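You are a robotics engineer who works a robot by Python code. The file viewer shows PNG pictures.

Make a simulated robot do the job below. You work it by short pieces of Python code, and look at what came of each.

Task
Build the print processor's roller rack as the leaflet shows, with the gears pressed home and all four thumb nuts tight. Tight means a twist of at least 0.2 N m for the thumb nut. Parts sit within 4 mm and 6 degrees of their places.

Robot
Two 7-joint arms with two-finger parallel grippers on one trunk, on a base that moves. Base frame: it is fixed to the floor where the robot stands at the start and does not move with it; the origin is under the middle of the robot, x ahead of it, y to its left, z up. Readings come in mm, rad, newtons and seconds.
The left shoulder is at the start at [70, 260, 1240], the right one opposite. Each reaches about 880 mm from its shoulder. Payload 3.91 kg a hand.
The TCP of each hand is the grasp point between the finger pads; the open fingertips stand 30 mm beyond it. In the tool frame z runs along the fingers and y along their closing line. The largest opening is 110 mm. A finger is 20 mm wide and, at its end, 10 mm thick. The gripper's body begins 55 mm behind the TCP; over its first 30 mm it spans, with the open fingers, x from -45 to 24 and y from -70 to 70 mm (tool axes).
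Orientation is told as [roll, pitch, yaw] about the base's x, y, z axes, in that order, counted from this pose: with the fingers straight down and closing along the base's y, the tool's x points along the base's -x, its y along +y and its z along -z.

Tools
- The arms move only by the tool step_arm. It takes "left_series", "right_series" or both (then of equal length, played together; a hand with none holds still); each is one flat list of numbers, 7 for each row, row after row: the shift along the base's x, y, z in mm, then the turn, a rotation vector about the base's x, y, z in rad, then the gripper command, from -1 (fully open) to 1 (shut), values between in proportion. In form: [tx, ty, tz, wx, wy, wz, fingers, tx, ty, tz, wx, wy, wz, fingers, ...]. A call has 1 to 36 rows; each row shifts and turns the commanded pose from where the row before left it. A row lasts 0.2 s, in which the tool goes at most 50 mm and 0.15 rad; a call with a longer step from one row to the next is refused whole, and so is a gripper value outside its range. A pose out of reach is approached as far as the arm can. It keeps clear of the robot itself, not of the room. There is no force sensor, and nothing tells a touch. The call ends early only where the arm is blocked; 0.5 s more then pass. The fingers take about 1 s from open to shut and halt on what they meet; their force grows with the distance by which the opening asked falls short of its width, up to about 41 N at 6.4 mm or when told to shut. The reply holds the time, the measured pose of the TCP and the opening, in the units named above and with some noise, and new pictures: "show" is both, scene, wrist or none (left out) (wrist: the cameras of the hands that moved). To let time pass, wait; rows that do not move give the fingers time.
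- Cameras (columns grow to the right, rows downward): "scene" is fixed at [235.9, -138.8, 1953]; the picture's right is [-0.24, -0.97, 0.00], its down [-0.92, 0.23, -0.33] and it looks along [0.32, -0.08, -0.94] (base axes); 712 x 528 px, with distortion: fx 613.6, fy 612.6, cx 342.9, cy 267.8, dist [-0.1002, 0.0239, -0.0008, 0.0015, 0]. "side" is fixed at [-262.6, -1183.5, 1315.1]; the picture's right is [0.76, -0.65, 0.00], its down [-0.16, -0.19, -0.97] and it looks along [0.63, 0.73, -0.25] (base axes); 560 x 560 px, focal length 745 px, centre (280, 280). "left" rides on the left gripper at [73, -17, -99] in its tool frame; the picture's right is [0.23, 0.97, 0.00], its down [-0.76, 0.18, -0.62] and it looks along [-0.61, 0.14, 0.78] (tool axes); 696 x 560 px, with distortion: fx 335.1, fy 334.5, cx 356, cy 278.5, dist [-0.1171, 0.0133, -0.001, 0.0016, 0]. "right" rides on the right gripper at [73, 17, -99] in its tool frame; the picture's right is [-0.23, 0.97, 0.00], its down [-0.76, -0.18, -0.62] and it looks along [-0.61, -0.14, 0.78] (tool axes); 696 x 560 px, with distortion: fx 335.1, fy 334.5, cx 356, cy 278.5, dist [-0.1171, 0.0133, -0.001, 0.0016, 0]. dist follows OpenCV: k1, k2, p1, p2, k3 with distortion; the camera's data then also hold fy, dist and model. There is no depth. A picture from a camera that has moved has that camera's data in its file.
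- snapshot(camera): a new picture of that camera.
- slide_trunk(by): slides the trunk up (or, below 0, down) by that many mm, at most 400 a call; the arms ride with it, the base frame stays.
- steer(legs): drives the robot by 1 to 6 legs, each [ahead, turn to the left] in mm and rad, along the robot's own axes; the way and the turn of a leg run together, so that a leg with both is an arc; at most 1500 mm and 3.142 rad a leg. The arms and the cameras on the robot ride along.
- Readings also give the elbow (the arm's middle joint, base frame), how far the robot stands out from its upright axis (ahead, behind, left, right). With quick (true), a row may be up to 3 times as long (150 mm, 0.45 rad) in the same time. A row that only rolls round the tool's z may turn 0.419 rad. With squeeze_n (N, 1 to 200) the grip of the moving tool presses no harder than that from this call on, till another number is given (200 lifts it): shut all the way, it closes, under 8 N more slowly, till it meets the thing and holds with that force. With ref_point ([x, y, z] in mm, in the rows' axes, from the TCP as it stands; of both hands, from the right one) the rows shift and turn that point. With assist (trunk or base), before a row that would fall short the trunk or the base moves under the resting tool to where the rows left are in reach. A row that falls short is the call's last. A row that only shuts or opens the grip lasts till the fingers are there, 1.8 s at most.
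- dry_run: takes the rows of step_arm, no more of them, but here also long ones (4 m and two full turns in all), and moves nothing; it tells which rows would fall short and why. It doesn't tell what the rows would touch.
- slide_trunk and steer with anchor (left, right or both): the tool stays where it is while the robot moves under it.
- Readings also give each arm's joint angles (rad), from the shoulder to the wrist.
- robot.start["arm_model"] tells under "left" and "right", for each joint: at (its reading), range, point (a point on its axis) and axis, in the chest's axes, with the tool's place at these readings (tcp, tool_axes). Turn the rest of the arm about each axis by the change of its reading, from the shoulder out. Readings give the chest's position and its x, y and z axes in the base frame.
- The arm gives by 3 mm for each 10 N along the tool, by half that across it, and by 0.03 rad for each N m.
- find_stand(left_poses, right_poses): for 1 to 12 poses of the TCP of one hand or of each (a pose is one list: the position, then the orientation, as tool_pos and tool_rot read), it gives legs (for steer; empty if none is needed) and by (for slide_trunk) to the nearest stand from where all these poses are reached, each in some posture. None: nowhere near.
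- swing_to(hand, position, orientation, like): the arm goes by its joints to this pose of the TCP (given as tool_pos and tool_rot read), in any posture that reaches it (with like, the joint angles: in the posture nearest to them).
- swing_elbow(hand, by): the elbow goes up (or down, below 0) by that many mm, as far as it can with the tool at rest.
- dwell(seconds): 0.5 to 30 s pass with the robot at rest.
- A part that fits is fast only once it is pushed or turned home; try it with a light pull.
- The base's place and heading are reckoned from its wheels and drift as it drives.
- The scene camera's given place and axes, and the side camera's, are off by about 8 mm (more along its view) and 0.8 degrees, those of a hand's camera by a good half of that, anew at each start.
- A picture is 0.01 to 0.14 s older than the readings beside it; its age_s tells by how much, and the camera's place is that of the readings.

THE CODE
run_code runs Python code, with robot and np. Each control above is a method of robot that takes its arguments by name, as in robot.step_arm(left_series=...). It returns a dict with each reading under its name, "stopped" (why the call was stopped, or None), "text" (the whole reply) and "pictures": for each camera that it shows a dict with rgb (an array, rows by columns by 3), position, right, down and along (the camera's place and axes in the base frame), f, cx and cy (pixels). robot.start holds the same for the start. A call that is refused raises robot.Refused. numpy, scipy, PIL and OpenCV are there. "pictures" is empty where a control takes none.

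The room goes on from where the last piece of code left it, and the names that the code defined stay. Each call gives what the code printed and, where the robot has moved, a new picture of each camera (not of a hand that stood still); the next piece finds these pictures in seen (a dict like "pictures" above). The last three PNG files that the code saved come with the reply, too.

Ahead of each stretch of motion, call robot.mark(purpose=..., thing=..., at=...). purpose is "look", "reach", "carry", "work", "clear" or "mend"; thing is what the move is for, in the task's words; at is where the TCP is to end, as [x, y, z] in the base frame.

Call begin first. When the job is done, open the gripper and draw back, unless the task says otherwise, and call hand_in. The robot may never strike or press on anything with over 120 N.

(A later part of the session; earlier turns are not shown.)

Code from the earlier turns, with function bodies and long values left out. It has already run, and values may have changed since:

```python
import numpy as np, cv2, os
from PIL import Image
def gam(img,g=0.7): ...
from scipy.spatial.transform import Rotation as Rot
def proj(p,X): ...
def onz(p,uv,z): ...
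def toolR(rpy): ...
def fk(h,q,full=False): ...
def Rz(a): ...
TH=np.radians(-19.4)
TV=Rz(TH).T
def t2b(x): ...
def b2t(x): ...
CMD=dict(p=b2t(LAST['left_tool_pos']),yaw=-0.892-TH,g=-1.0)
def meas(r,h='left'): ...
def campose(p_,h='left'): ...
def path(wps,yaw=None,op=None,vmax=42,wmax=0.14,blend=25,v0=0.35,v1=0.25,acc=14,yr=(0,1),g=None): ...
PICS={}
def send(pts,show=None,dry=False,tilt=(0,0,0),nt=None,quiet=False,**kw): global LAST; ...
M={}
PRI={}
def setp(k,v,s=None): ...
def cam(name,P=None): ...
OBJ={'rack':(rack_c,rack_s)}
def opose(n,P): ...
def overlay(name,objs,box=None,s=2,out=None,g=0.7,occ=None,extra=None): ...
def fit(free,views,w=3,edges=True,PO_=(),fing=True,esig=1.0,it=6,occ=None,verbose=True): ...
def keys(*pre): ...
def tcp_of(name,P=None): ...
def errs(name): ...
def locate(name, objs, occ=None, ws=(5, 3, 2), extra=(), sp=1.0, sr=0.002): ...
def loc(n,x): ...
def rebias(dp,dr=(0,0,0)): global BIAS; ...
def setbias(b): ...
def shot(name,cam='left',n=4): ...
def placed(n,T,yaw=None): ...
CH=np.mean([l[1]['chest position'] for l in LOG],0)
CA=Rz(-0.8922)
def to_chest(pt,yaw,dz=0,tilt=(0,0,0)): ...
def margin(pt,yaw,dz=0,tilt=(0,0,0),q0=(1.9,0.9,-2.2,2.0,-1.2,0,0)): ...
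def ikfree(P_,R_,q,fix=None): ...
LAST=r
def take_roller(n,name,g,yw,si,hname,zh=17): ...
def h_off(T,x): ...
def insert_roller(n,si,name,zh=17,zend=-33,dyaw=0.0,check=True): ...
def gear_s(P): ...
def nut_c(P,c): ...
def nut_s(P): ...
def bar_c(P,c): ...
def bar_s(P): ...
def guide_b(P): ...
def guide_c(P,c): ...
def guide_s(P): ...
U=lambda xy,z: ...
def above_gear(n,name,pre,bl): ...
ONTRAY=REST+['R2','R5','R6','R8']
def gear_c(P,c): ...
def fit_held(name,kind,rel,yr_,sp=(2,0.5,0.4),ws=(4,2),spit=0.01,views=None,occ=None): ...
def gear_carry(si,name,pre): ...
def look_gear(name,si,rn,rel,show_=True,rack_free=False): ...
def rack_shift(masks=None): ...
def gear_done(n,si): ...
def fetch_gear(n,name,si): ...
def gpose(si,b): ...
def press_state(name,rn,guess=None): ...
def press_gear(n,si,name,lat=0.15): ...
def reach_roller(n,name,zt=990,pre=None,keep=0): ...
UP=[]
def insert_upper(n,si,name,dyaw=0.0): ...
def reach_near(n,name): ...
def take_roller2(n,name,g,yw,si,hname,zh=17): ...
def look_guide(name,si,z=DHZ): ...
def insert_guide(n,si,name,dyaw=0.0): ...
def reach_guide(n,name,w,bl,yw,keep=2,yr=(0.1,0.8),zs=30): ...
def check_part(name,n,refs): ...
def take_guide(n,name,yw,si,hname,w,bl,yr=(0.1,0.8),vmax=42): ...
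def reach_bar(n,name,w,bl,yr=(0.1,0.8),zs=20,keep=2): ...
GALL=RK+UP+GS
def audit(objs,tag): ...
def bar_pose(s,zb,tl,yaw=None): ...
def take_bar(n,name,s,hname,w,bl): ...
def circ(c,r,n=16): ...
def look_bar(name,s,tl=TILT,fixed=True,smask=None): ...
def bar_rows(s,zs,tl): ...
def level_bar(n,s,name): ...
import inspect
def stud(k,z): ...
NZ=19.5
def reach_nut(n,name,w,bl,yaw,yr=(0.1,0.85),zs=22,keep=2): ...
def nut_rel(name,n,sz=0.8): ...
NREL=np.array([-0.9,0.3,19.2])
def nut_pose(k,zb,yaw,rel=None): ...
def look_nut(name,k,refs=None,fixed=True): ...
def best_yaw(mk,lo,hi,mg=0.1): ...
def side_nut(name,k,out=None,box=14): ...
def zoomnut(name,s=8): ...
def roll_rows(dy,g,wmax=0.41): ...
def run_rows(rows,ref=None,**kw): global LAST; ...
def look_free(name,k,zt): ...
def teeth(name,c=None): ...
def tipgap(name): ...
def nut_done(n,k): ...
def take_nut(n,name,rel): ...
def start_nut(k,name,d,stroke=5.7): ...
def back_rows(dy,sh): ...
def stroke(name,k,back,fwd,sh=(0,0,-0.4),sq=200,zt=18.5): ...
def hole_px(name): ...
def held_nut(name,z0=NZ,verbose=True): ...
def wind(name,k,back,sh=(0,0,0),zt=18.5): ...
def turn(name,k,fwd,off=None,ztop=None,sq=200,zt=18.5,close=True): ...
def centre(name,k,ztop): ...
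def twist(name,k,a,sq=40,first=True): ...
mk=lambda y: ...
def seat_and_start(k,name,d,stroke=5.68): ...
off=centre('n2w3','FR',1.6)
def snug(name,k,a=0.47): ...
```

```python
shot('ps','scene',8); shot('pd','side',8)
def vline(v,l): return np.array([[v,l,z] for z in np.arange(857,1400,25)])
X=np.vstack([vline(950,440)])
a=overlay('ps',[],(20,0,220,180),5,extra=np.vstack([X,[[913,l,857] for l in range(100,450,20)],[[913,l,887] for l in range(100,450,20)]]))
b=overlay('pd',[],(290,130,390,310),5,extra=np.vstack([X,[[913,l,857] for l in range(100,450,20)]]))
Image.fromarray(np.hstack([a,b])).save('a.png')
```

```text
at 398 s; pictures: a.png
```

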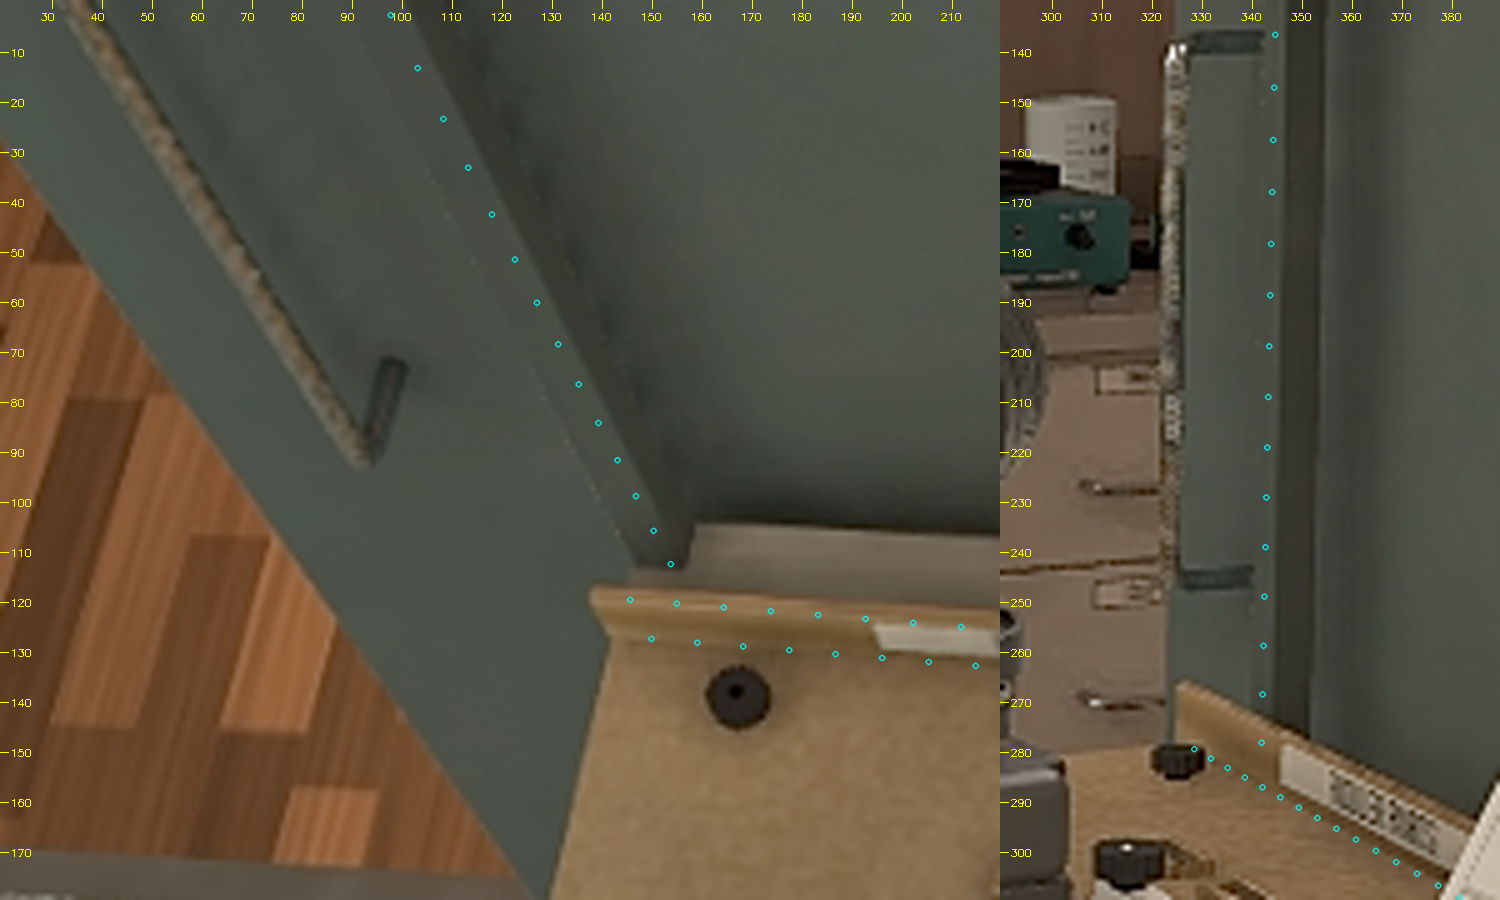

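```python
def tri2(a,ua,b,ub):
    P_=[];D=[]
    for n,u in((a,ua),(b,ub)):
        q=cam(n); X=np.ravel(onz(q,u,800)); d=X-q['position']; P_.append(q['position']); D.append(d/np.linalg.norm(d))
    A=sum(np.eye(3)-np.outer(d,d) for d in D); x=np.linalg.solve(A,sum((np.eye(3)-np.outer(d,d))@p for d,p in zip(D,P_)))
    return x.round(0),round(np.linalg.norm(np.cross(x-P_[0],D[0])),1)
print('handle bottom',tri2('ps',(93,91),'pd',(325,246)),'foot',tri2('ps',(98,73),'pd',(340,245)))
print('post corner',np.ravel(onz(cam('ps'),(156.5,113),851)).round(0),np.ravel(onz(cam('ps'),(158.5,104),851)).round(0))
for y in(6.28,6.5):
    mg,q=margin(loc('N1',(0,0,NZ)),y,80); P_,R_,ax,pt=fk('left',q,True)
    print(y,round(mg,2),q.round(2),[b2t(CA@p+CH+[0,0,80]).round(0) for p in pt[3:]])
```

```text
handle bottom (array([953., 553., 917.]), np.float64(0.2)) foot (array([997., 554., 917.]), np.float64(0.3))
post corner [953. 436. 851.] [975. 437. 851.]
6.28 0.08 [ 1.21  0.81 -2.48  0.21 -0.71  0.97 -4.15] [array([ 634.,  283., 1197.]), array([ 849.,  339., 1123.]), array([ 883.,  393., 1080.]), array([ 884.,  393., 1025.])]
6.5 0.08 [ 1.21  0.81 -2.48  0.21 -0.71  0.97 -3.93] [array([ 634.,  283., 1197.]), array([ 849.,  339., 1123.]), array([ 883.,  393., 1080.]), array([ 884.,  393., 1025.])]
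at 398 s; pictures: none, as the robot has not moved
```

```python
nut_done('N2','FR')
setbias([0.5,0.6,0.3,0,0,0.003]); c=CMD['p']; g=loc('N1',(0,0,NZ)); Y1=2*np.pi+0.08
for end in (72,22,0):
    pts=path([[c[0],c[1],1025],[650,40,1022],g+[-45,-40,95],g+[0,0,72]]+([g+[0,0,end]] if end<72 else []),yaw=Y1,op=38,blend=[22,80,50,30],wmax=0.215,yr=(0,0.86),vmax=45)
    print(end,len(pts),send(pts[:36],dry=True))
print(LAST['chest position'],LAST['trunk travel left (down, up)'])
```

```text
t398.7 n1 cmd [ 478.  -334.9  982.3] yaw 0.110 err [1.3 0.4 0.4] [ 0.0012 -0.0019 -0.0004] open 40.1 q [ 1.69 -0.33 -2.14  1.18 -1.04  0.32 -2.48]
72 35 every row is in reach
22 35 every row is in reach
0 35 every row is in reach
[86.3, -23.4, 1322.1] [-834.0, 106.0]
at 399 s; pictures: scene, left, side
```

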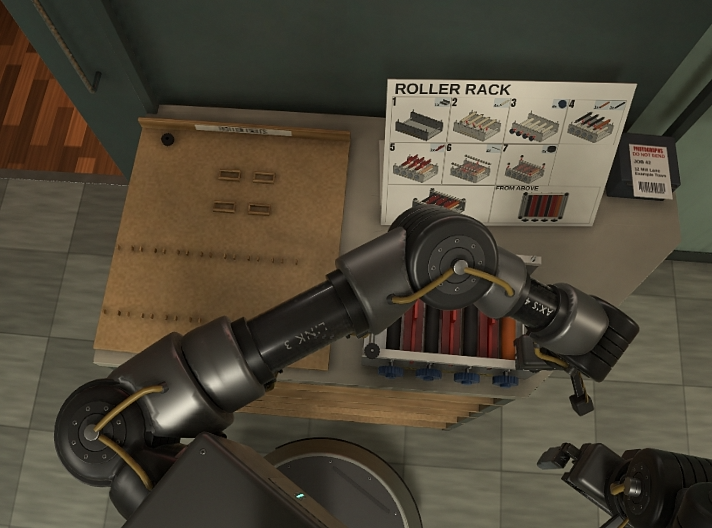

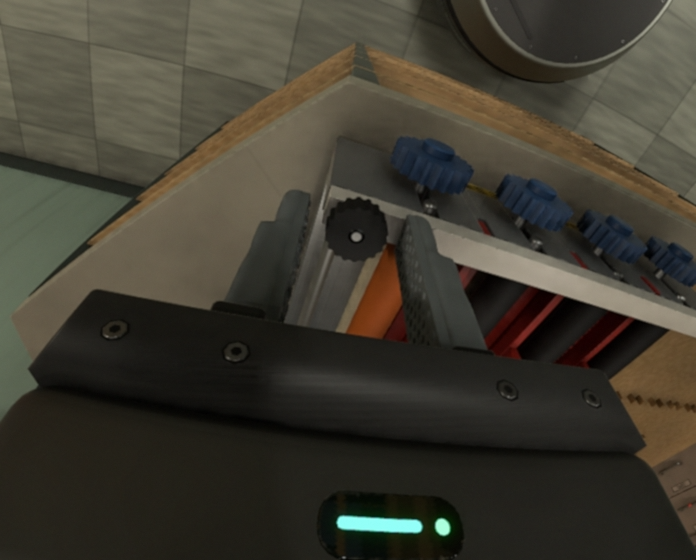

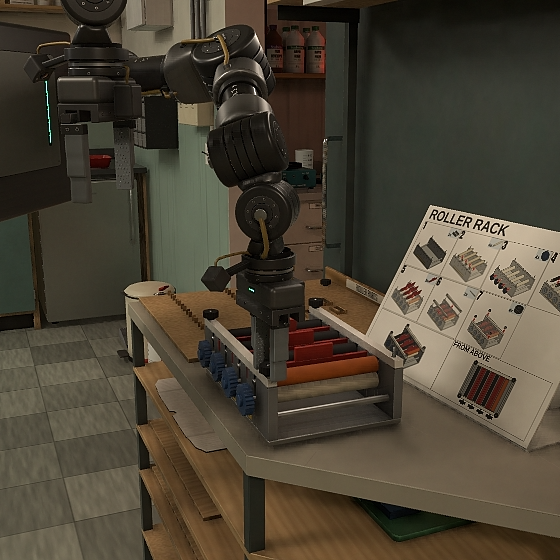

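```python
robot.mark(purpose='reach',thing='thumb nut',at=list(t2b(g)))
pts=path([[c[0],c[1],1025],[650,40,1022],g+[-45,-40,95],g+[0,0,72],g+[0,0,22]],yaw=Y1,op=38,blend=[22,80,50,30],wmax=0.215,yr=(0,0.86),vmax=45)
print(np.round(pts[:4],1),np.round(pts[-8:],1))
send(pts,quick=True); shot('n1a'); rel=nut_rel('n1a','N1')
overlay('n1a',['H'],(0,0,696,400),2,'b.png');
```

```text
[[ 478.8 -333.7  998.9    0.2    0.3]
 [ 482.7 -325.4 1022.2    0.4    0.3]
 [ 493.8 -301.2 1024.7    0.7    0.3]
 [ 505.  -276.7 1024.5    0.9    0.3]] [[803.8 295.4 991.6   6.    0.3]
 [817.7 318.4 988.7   6.2   0.3]
 [832.6 340.5 984.8   6.4   0.3]
 [849.  361.1 978.8   6.4   0.3]
 [867.2 378.6 969.5   6.4   0.3]
 [880.9 390.7 950.4   6.4   0.3]
 [883.5 393.  925.4   6.4   0.3]
 [883.5 393.  911.7   6.4   0.3]]
t406.2 n35 cmd [883.5 393.  911.7] yaw 6.363 err [-0.9 -1.6 -0.7] [-0.0021  0.0008  0.0036] open 38.3 q [ 1.28  0.84 -2.43  0.28 -0.84  0.89  2.11]
  cam-derived err [-2.6 -1.3  0.6] [-0.0012  0.0004  0.0023]
n1a:53/0.38
nut top - TCP [  3.54   1.66 -41.16] moved [1.8  0.21 0.3 ] sd [0.33 0.14 0.62]
at 406 s; pictures: scene, left, side, b.png
```

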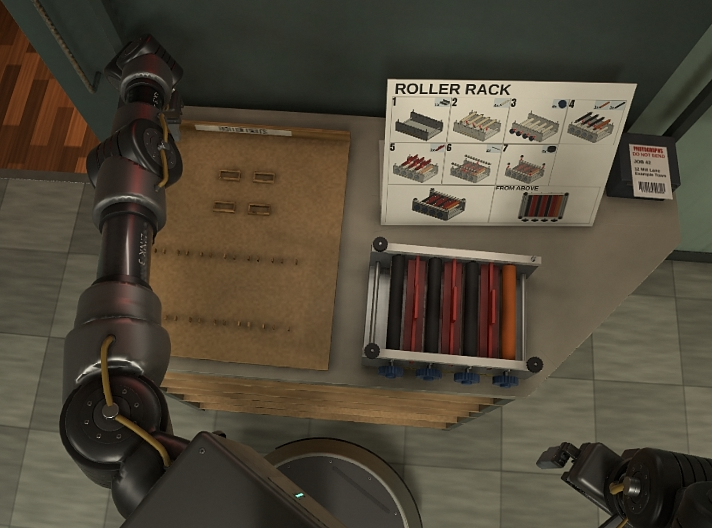

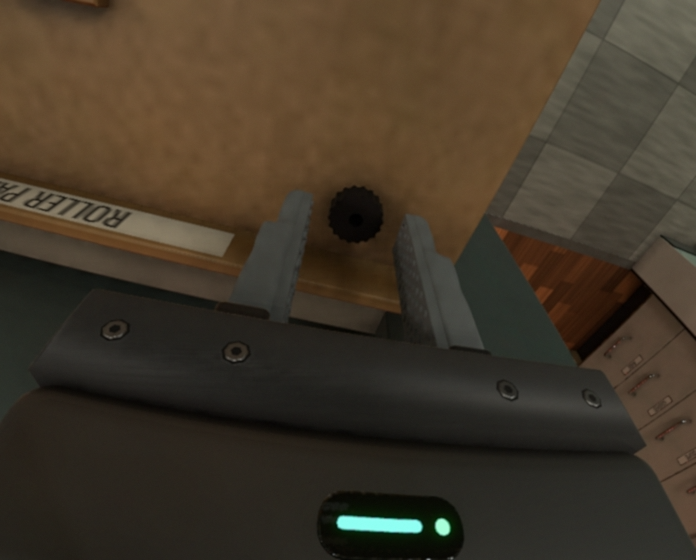

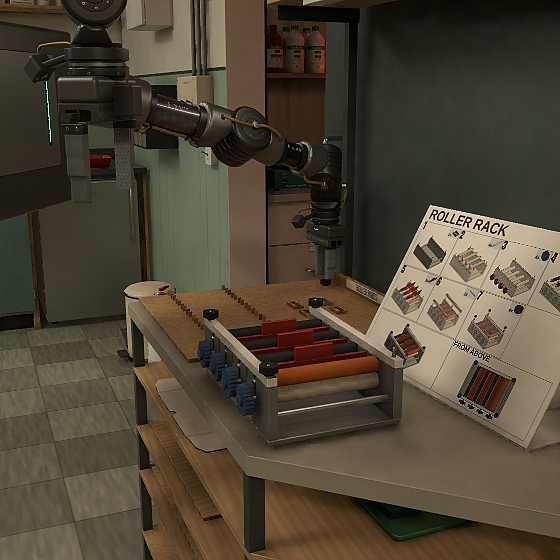

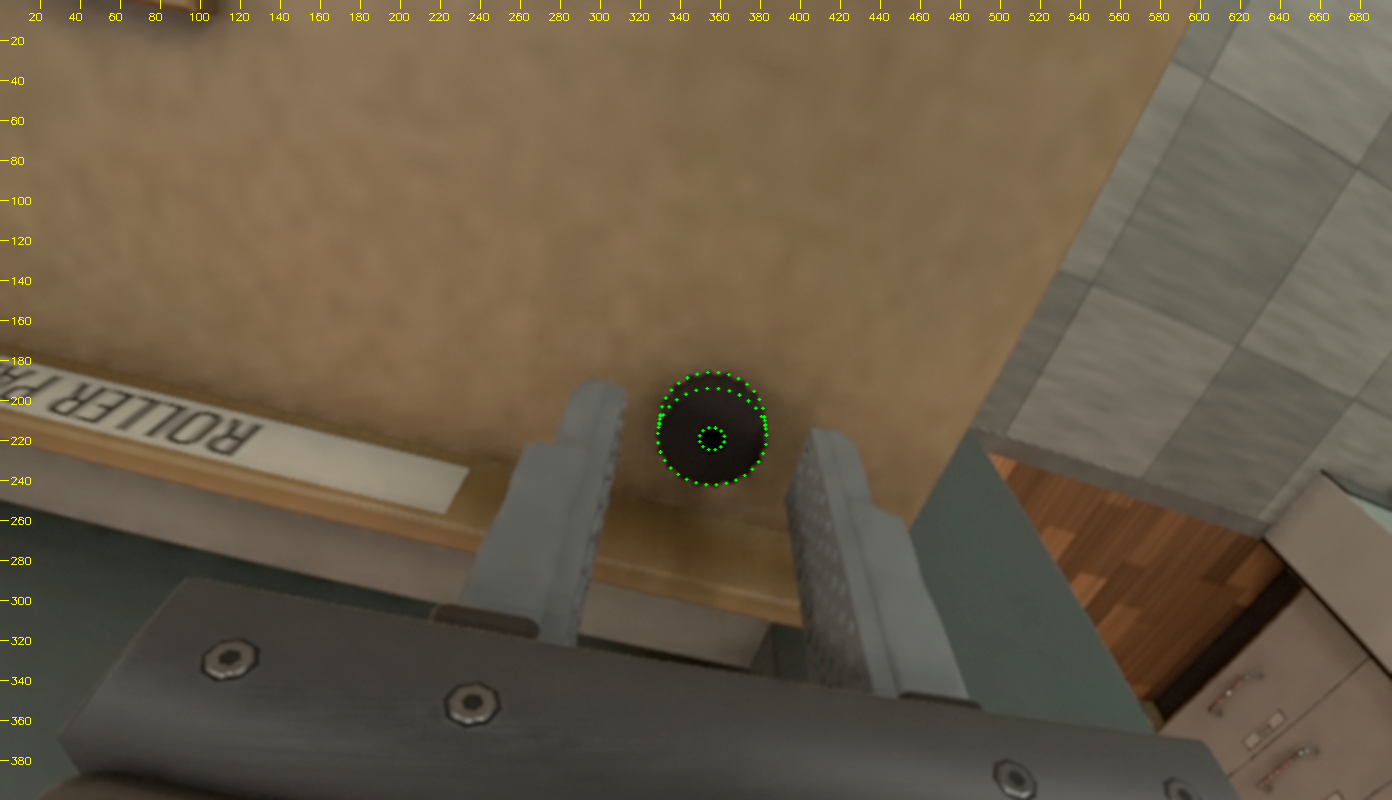

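```python
r=take_nut('N1','n1',rel); print(LAST['chest position'],LAST['trunk travel left (down, up)'],LAST['robot x, y, heading'],LAST['stands out'])
Image.fromarray(zoomnut('n1g')).save('a.png')
# where could the robot stand for the back right stud?
def rpy(y): 
    a=(y+TH+np.pi)%(2*np.pi)-np.pi; return [0,0,float(a)]
P1=[[*map(float,t2b(nut_pose('BR',z,y))),*rpy(y)] for z,y in((45,5.8),(13,5.8),(13,3.0),(13,0.3))]
print(robot.find_stand(left_poses=P1)['text'])
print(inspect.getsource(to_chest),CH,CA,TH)
```

```text
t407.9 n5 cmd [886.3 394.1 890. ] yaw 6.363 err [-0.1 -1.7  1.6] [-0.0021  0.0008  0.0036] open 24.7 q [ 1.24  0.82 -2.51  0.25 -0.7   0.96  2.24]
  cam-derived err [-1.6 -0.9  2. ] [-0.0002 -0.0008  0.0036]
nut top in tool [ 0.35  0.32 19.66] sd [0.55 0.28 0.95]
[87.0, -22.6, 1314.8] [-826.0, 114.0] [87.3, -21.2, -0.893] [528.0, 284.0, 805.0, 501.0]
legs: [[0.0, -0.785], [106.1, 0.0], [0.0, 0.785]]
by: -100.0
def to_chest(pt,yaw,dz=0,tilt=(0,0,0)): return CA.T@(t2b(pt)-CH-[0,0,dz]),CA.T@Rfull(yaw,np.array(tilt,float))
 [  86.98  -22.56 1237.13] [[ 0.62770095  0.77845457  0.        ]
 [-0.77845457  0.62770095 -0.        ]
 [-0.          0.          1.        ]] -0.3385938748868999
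at 408 s; pictures: scene, left, side, a.png
```

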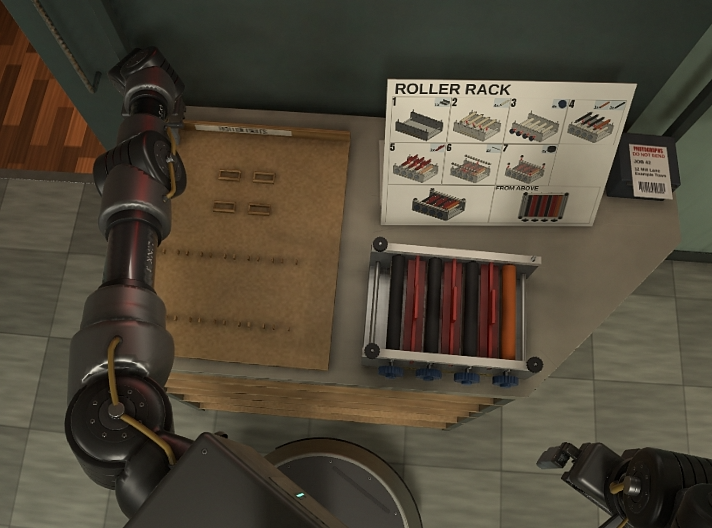

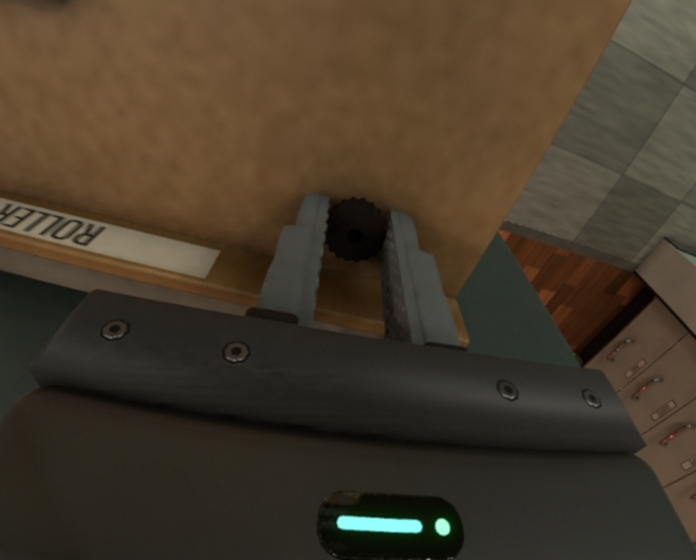

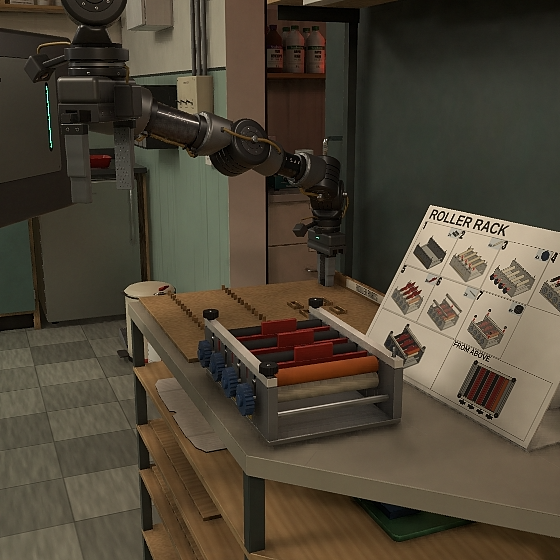

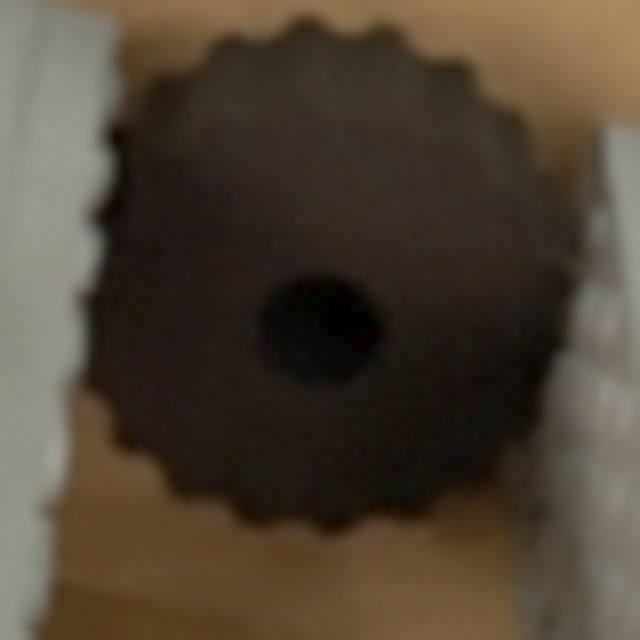

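```python
BC=b2t(np.array([87.3,-21.2,0.]))
def about(p,a): p=np.array(p,float); return BC+Rz(a)@(p-BC)
for dl in(0.2,0.3,0.4,0.5):
    mg,q=margin(about(stud('BR',47),dl),np.pi+dl,80); print(dl,round(mg,2),q.round(2),'pre-turn spot',about(stud('BR',47),dl).round(0))
s_=robot.snapshot(camera='right'); p_=s_['pictures']['right']
img=gam(p_['rgb'],0.7).copy()
for rad,z,col in((650,0,(0,255,255)),(900,0,(255,255,0)),(650,900,(255,0,255))):
    a=np.radians(np.arange(-170,-40,3)); X=np.c_[87+rad*np.cos(a),-21+rad*np.sin(a),z+0*a]
    ok=(X-np.array(p_['position']))@np.array(p_['along'])>0.45*np.linalg.norm(X-np.array(p_['position']),axis=1)
    for u in proj(p_,X[ok]): cv2.circle(img,(int(u[0]),int(u[1])),2,col,-1)
Image.fromarray(img).save('a.png'); print(p_['position'],p_['along'])
for n,u in(('n2h',(75,75)),('n2h',(5,180))): print(t2b(np.ravel(onz(cam(n),u,0))).round(0),t2b(np.ravel(onz(cam(n),u,700))).round(0))
```

```text
0.2 0.37 [ 1.65  0.06 -2.2   0.92 -1.1   0.42  0.13] pre-turn spot [ 724. -209.  983.]
0.3 0.39 [ 1.68  0.24 -2.18  1.14 -1.08  0.33  0.23] pre-turn spot [ 742. -145.  983.]
0.4 0.4 [ 1.71  0.42 -2.17  1.3  -1.07  0.26  0.3 ] pre-turn spot [755. -79. 983.]
0.5 0.39 [ 1.73  0.59 -2.17  1.44 -1.07  0.19  0.35] pre-turn spot [760. -12. 983.]
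[ 122.6 -335.9 1326.4] [ 0.274  -0.5606 -0.7814]
[ -314. -1080.     0.] [  74. -659.  700.]
[ -454. -1660.     0.] [  24. -868.  700.]
at 408 s; pictures: a.png
```

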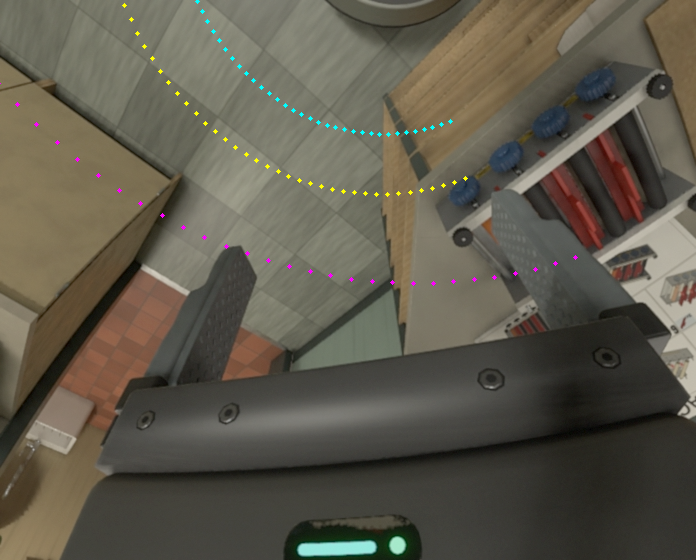

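```python
DL=0.25
robot.mark(purpose='carry',thing='thumb nut',at=list(t2b(nut_pose('BR',17,5.8))))
setbias([0.5,0.5,0.3,0,0,0.003]); c=CMD['p']; spot=about(nut_pose('BR',50,5.6),DL); print(spot)
mk=lambda y: path([c+[-12,-6,75],[770,200,1015],spot],yaw=y,blend=[35,90],wmax=0.145,yr=(0.15,0.9))
yw=best_yaw(mk,5.0,6.8,mg=0.24); print(yw, np.round(mk(yw)[:5],1))
send(mk(yw)); ONTRAY.remove('N1'); r0=LAST
shot('n1p'); r=held_nut('n1p'); print(LAST["left joints allow a turn about the tool's z of"])
```

```text
[ 734.12688138 -177.9360597  1019.13422921]
6.110000000000001 [[883.1 392.4 910.4   6.4   1. ]
 [877.2 388.6 943.1   6.4   1. ]
 [861.8 365.4 970.5   6.4   1. ]
 [842.7 331.1 980.2   6.3   1. ]
 [823.6 296.7 989.3   6.3   1. ]]
t412.5 n18 cmd [ 734.1 -177.9 1019.1] yaw 6.110 err [-0.3 -1.5  0.1] [-0.0003 -0.002   0.0038] open 24.7 q [ 1.68  0.18 -2.    1.02 -1.28  0.3   2.82]
  cam-derived err [-3.4 -2.4  1.5] [-0.0004 -0.0017  0.0042]
nut top in tool [-0.1   0.17 20.14] sd [0.53 0.21 0.91]
[6.109, -0.175]
at 412 s; pictures: scene, left, side
```

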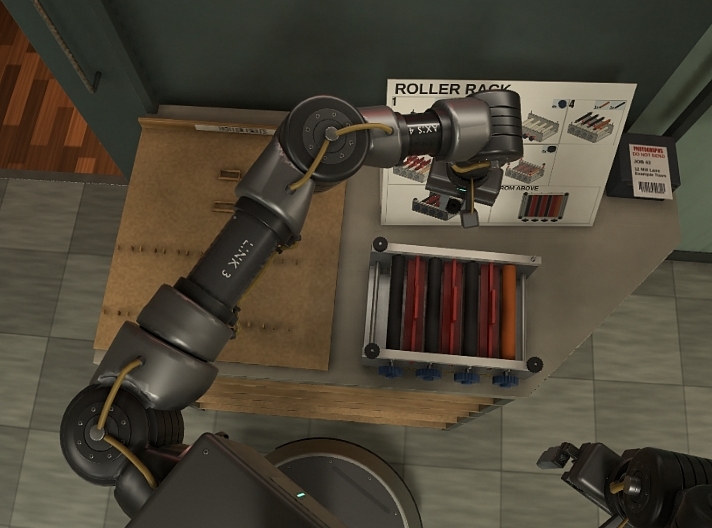

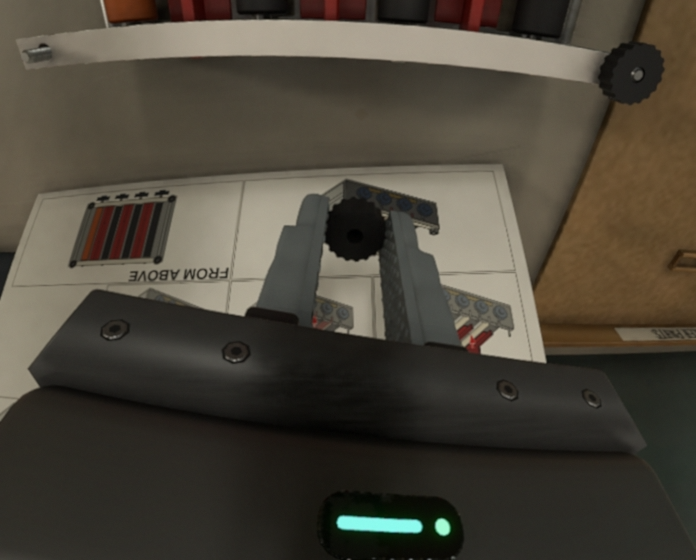

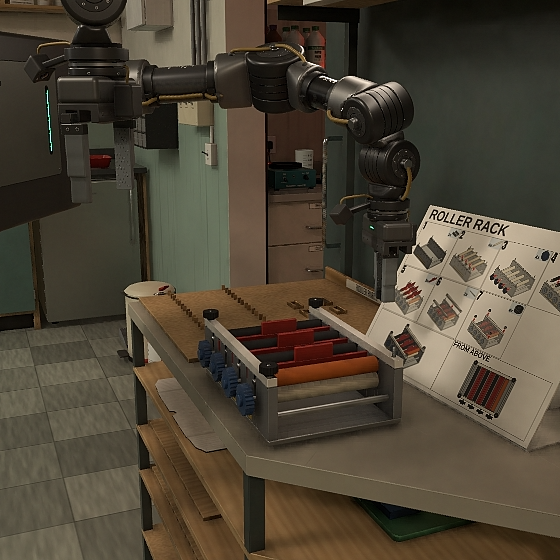

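```python
r1=robot.steer(legs=[[0,-DL]]); print(r1['stopped'],r1['robot x, y, heading'],r1['left_joint angles'],r1['left_opening'],r1['chest position'])
x0,x1=r0['robot x, y, heading'],r1['robot x, y, heading']; dh=x1[2]-x0[2]
CMD['p']=b2t(np.r_[x1[:2],0.])+Rz(dh)@(CMD['p']-b2t(np.r_[x0[:2],0.])); CMD['yaw']+=dh; LAST=r1
print(CMD,meas(r1))
shot('n1q'); t,R=tcp_of('n1q'); OBJ['H']=OBJ['N4']
for kk,x in zip('vlz',t+R@NREL): setp('H.'+kk,x,1.0)
refs=['rack','B1','B2','D1','D2','D3']+[x for x in UP if x[0]=='R']
locate('n1q',refs,occ=GALL+['H'],ws=(10,7,5,3,2),sp=5,sr=0.008)
overlay('n1q',refs,(0,0,696,400),2,'b.png',occ=GALL+['H'],extra=np.vstack([circ(stud('BR',12.9),3.5),circ(stud('BR',26),2.6)]));
```

```text
None [85.3, -23.9, -1.138] [1.682, 0.18, -1.995, 1.023, -1.278, 0.298, 2.819] 24.7 [84.7, -22.4, 1309.7]
{'p': array([ 668.54070824, -331.95081596, 1019.13422921]), 'yaw': np.float64(5.865000000000001), 'g': 1.0, 'tilt': array([0., 0., 0.])} (array([ 666.61172529, -332.55932961, 1019.8       ]), array([ 0.00233728, -0.00213006,  0.00178068]))
  cam-derived err [-2.4 -0.2  1.4] [ 0.0001 -0.0017 -0.0002]
n1q:338/0.47
  located: actual-cmd [-4.   -0.92  3.52] [-0.0046 -0.0015  0.0016]  vs prior [-1.8553 -0.5287  2.4908 -0.0058  0.0004  0.0008] sd [0.39 0.23 0.46]
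at 414 s; pictures: scene, right, left, side, b.png
```

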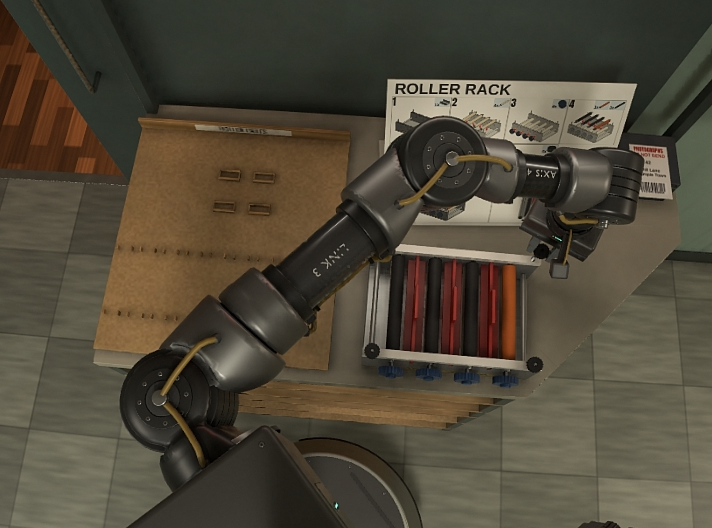

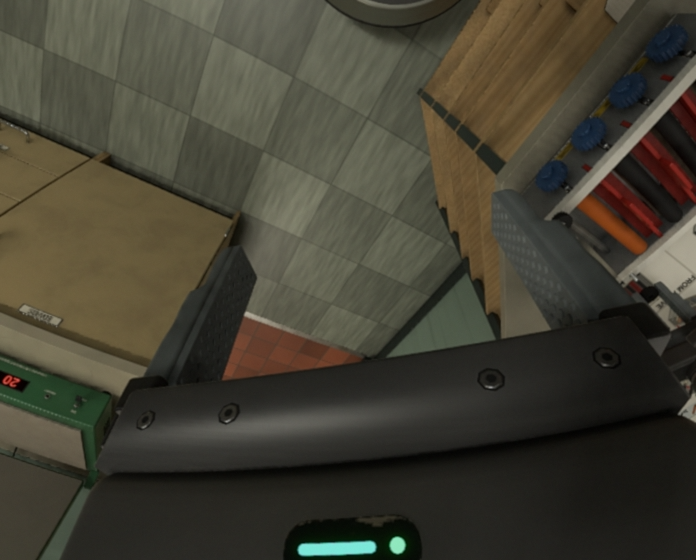

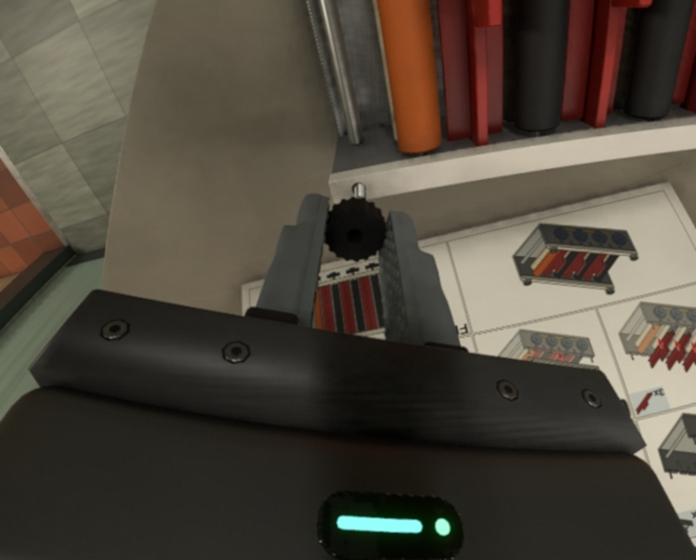

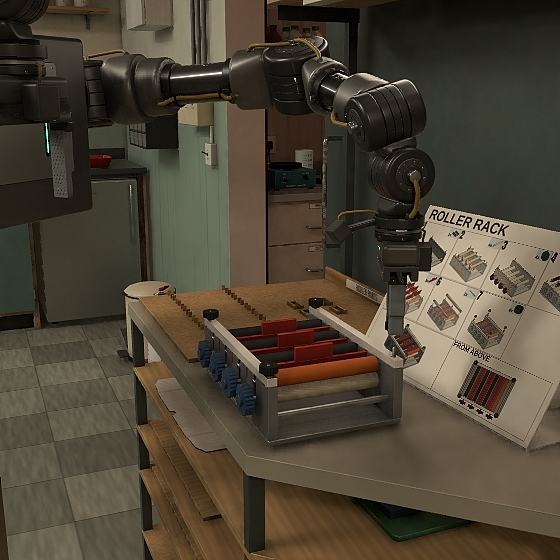

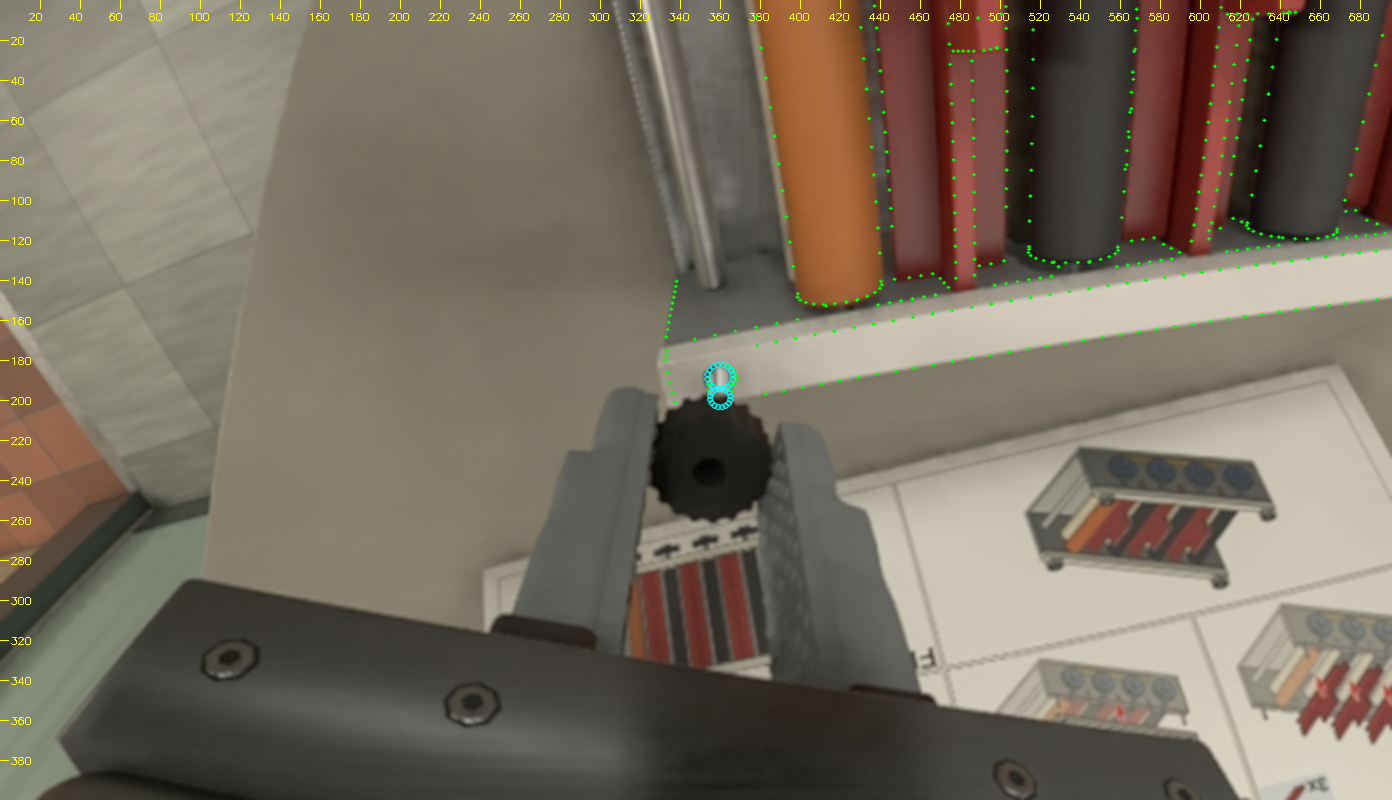

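```python
OFF=np.zeros(6)
def locate(name,objs,occ=None,ws=(5,3,2),extra=(),sp=1.0,sr=0.002,sds=None):
    p_=PICS[name]; t,Rt=campose(p_); r=p_['r']; d=b2t(r['left_tool_pos'])-t; dr=TV@Rot.from_matrix(toolR(r['left_tool_rot'])@Rt.T).as_rotvec()
    for i in range(6): setp('%s.%d'%(name,i),0.5*np.r_[d,dr][i]+OFF[i],sds[i] if sds else (sp if i<3 else sr))
    for w in ws: SD=fit(keys(name)+list(extra),{name:objs},w=w,fing=False,it=3,occ=occ or objs,verbose=(w==ws[-1]))
    e=errs(name); print('  located: actual-cmd',e[0].round(2),e[1].round(4),' vs prior',np.round([M['%s.%d'%(name,i)]-PRI['%s.%d'%(name,i)][0] for i in range(6)],4),'sd',np.round([SD['%s.%d'%(name,i)] for i in range(3)],2))
    return SD
placed('B1',loc('rack',(95,0,12.9))); PRI['B1.v']=(M['B1.v'],0.4); PRI['B1.l']=(M['B1.l'],0.7); PRI['B1.yaw']=(M['B1.yaw'],0.003)
locate('n1q',refs,occ=GALL+['H'],ws=(6,4,3,2),sds=(5,5,0.6,0.001,0.001,0.008),extra=['B1.v','B1.l','B1.yaw'])
Rr,tr=opose('rack',M); print('B1',(Rr.T@(opose('B1',M)[1]-tr)).round(2),M['B1.yaw']-M['rack.yaw'])
a=overlay('n1q',refs,(320,135,400,215),10,occ=GALL+['H'],extra=np.vstack([circ(stud('BR',12.9),3.0),circ(stud('BR',25),3.0)]))
b=overlay('n1q',[],(320,135,400,215),10)
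Image.fromarray(np.hstack([a,b])).save('a.png')
```

```text
n1q:338/0.29
  located: actual-cmd [-4.02 -1.23  2.  ] [ 0.0015 -0.002   0.0016]  vs prior [-1.8701 -0.84    0.9684  0.0003 -0.0001  0.0009] sd [0.16 0.12 0.22]
B1 [94.7 -0.9 12.9] -0.0014363763637029146
at 414 s; pictures: a.png
```

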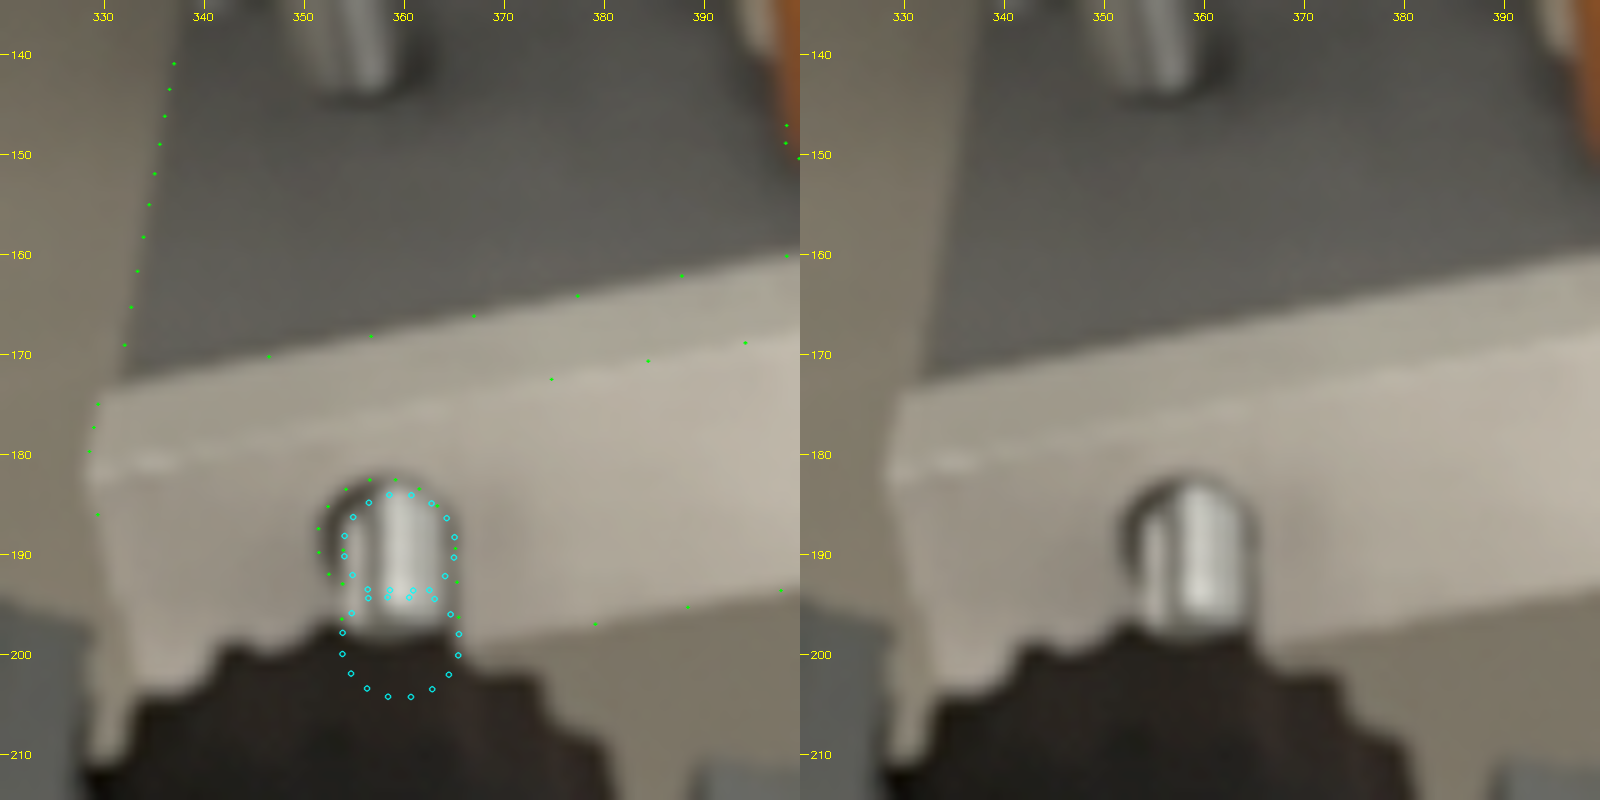

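```python
OFF[:3]=[-1.5,-0.6,0.3]; NREL[:]=[0.25,0.2,19.7]
rebias((-3.3,-1.0,1.2),(0,0,0.001)); yw=CMD['yaw']; h=nut_pose('BR',28.3,yw)
send(path([h+[0,0,8],h],vmax=12,blend=6,v0=0.6,v1=0.3))
shot('n1h'); d=look_nut('n1h','BR'); print(LAST["left joints allow a turn about the tool's z of"])
print(robot.dry_run(left_series=[0,0,-14,0,0,0,1]+[x for r_ in roll_rows(-5.68,1) for x in r_])['text'])
```

```text
t415.3 n3 cmd [ 667.9 -331.5  997.5] yaw 5.866 err [2.1 1.9 0. ] [ 0.0023 -0.0021  0.0008] open 24.7 q [ 1.64  0.18 -2.    1.   -1.25  0.28  2.8 ]
  cam-derived err [0.6 1.4 1.2] [ 0.0007 -0.0018  0.0017]
n1h:274/0.29
  located: actual-cmd [ 0.29 -0.21  0.92] [ 0.0004 -0.0026  0.0002]  vs prior [ 0.4165 -1.2473 -0.0066 -0.0011 -0.0006 -0.001 ] sd [0.16 0.13 0.25]
nut top in tool [-0.1   0.14 20.31] sd [0.54 0.21 0.92]
  nut underside - stud top [ 0.31 -0.32  3.22] in tool [ 0.26  0.07 19.7 ]
[6.109, -0.349]
every row is in reach
at 415 s; pictures: scene, left, side, b.png
```

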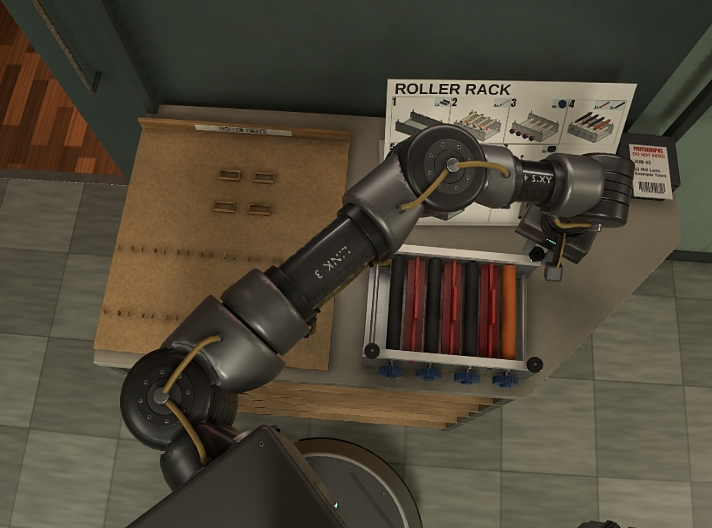

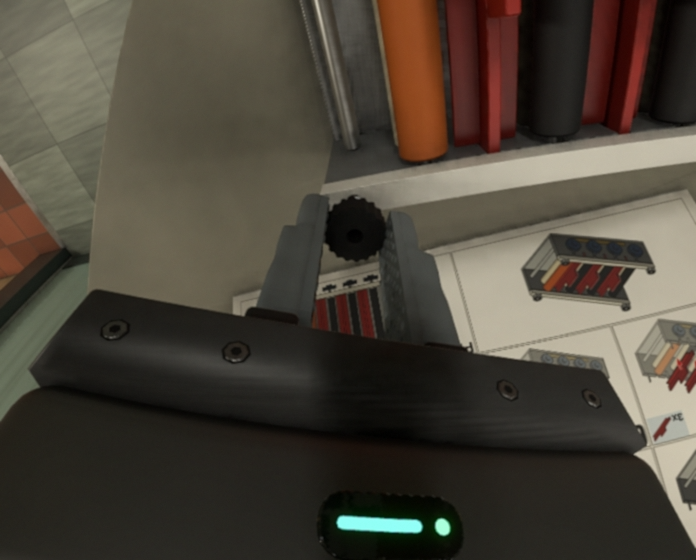

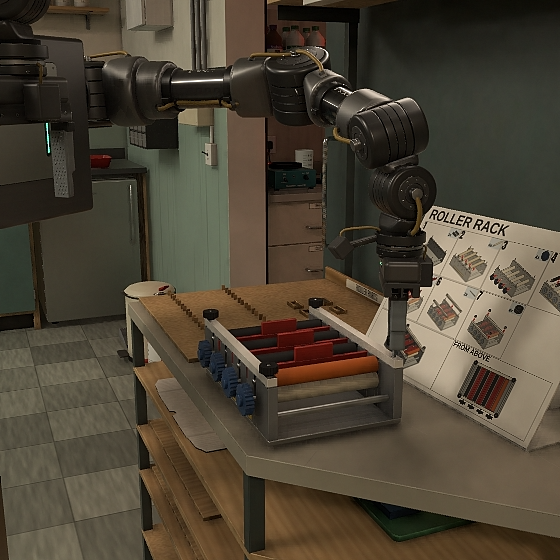

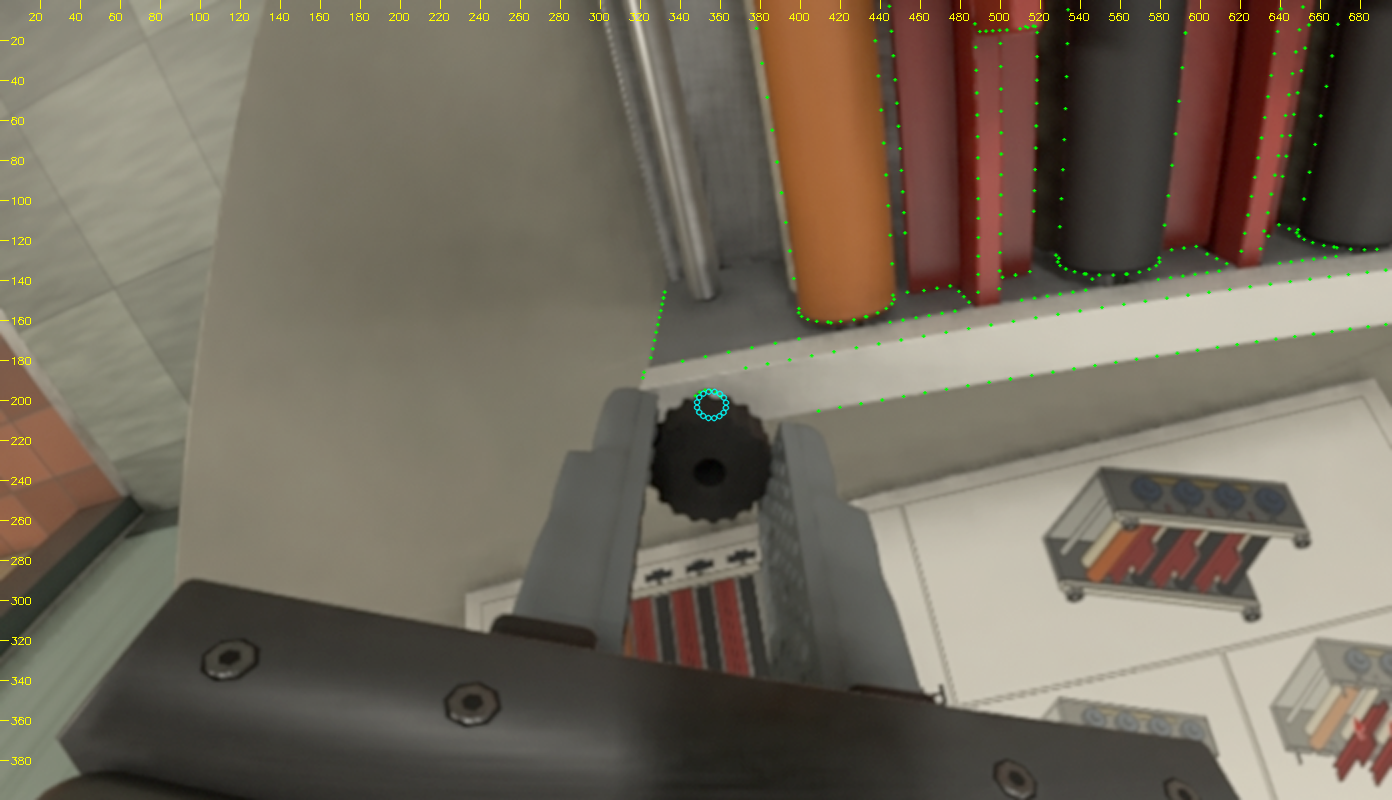

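```python
print('leaflet foot',[np.ravel(onz(cam('n1h'),u,852)).round(0) for u in((234,297),(685,190))])
OFF[:3]=[-1.3,-1.2,0.2]
r=seat_and_start('BR','n1',d,stroke=5.7); os.remove('b.png')
Image.fromarray(np.hstack([zoomnut('n1i'),zoomnut('n1m')])).save('a.png'); print(LAST["left joints allow a turn about the tool's z of"])
```

```text
leaflet foot [array([ 791., -478.,  852.]), array([746., -60., 852.])]
t416.8 n6 cmd [ 667.8 -331.3  982.7] yaw 5.866 err [1.5 1.4 4.9] [ 0.0005 -0.0013  0.0018] open 24.7 q [ 1.62  0.17 -2.    0.97 -1.24  0.28  2.79]
  cam-derived err [-0.3  1.1  4.9] [-0.001  -0.0025  0.0013]
n1i:254/0.33
  located: actual-cmd [-0.51  0.19  5.48] [-0.0005 -0.0022  0.0011]  vs prior [ 0.2168  0.1544  0.3424 -0.0002 -0.0003 -0.0005] sd [0.16 0.12 0.24]
nut top in tool [ 0.12  0.41 20.02] sd [0.54 0.27 0.92]
  nut underside - stud top [-0.54  0.48 -7.04] in tool [ 0.31  0.37 19.7 ]
Traceback (most recent call last):
  File "code137", line 3, in <module>
    r=seat_and_start('BR','n1',d,stroke=5.7); os.remove('b.png')
  File "code122", line 4, in seat_and_start
    shot(name+'i'); d=look_nut(name+'i',k); assert -10.5<d[2]<-7.5 and np.hypot(*d[:2])<1.8,'not at the thread'
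                                                   ^^^^^^^^^^^^^^^^^^^^^^^^^^^^^^^^^^^^^^^^
AssertionError: not at the thread
at 417 s; pictures: scene, left, side, b.png
```

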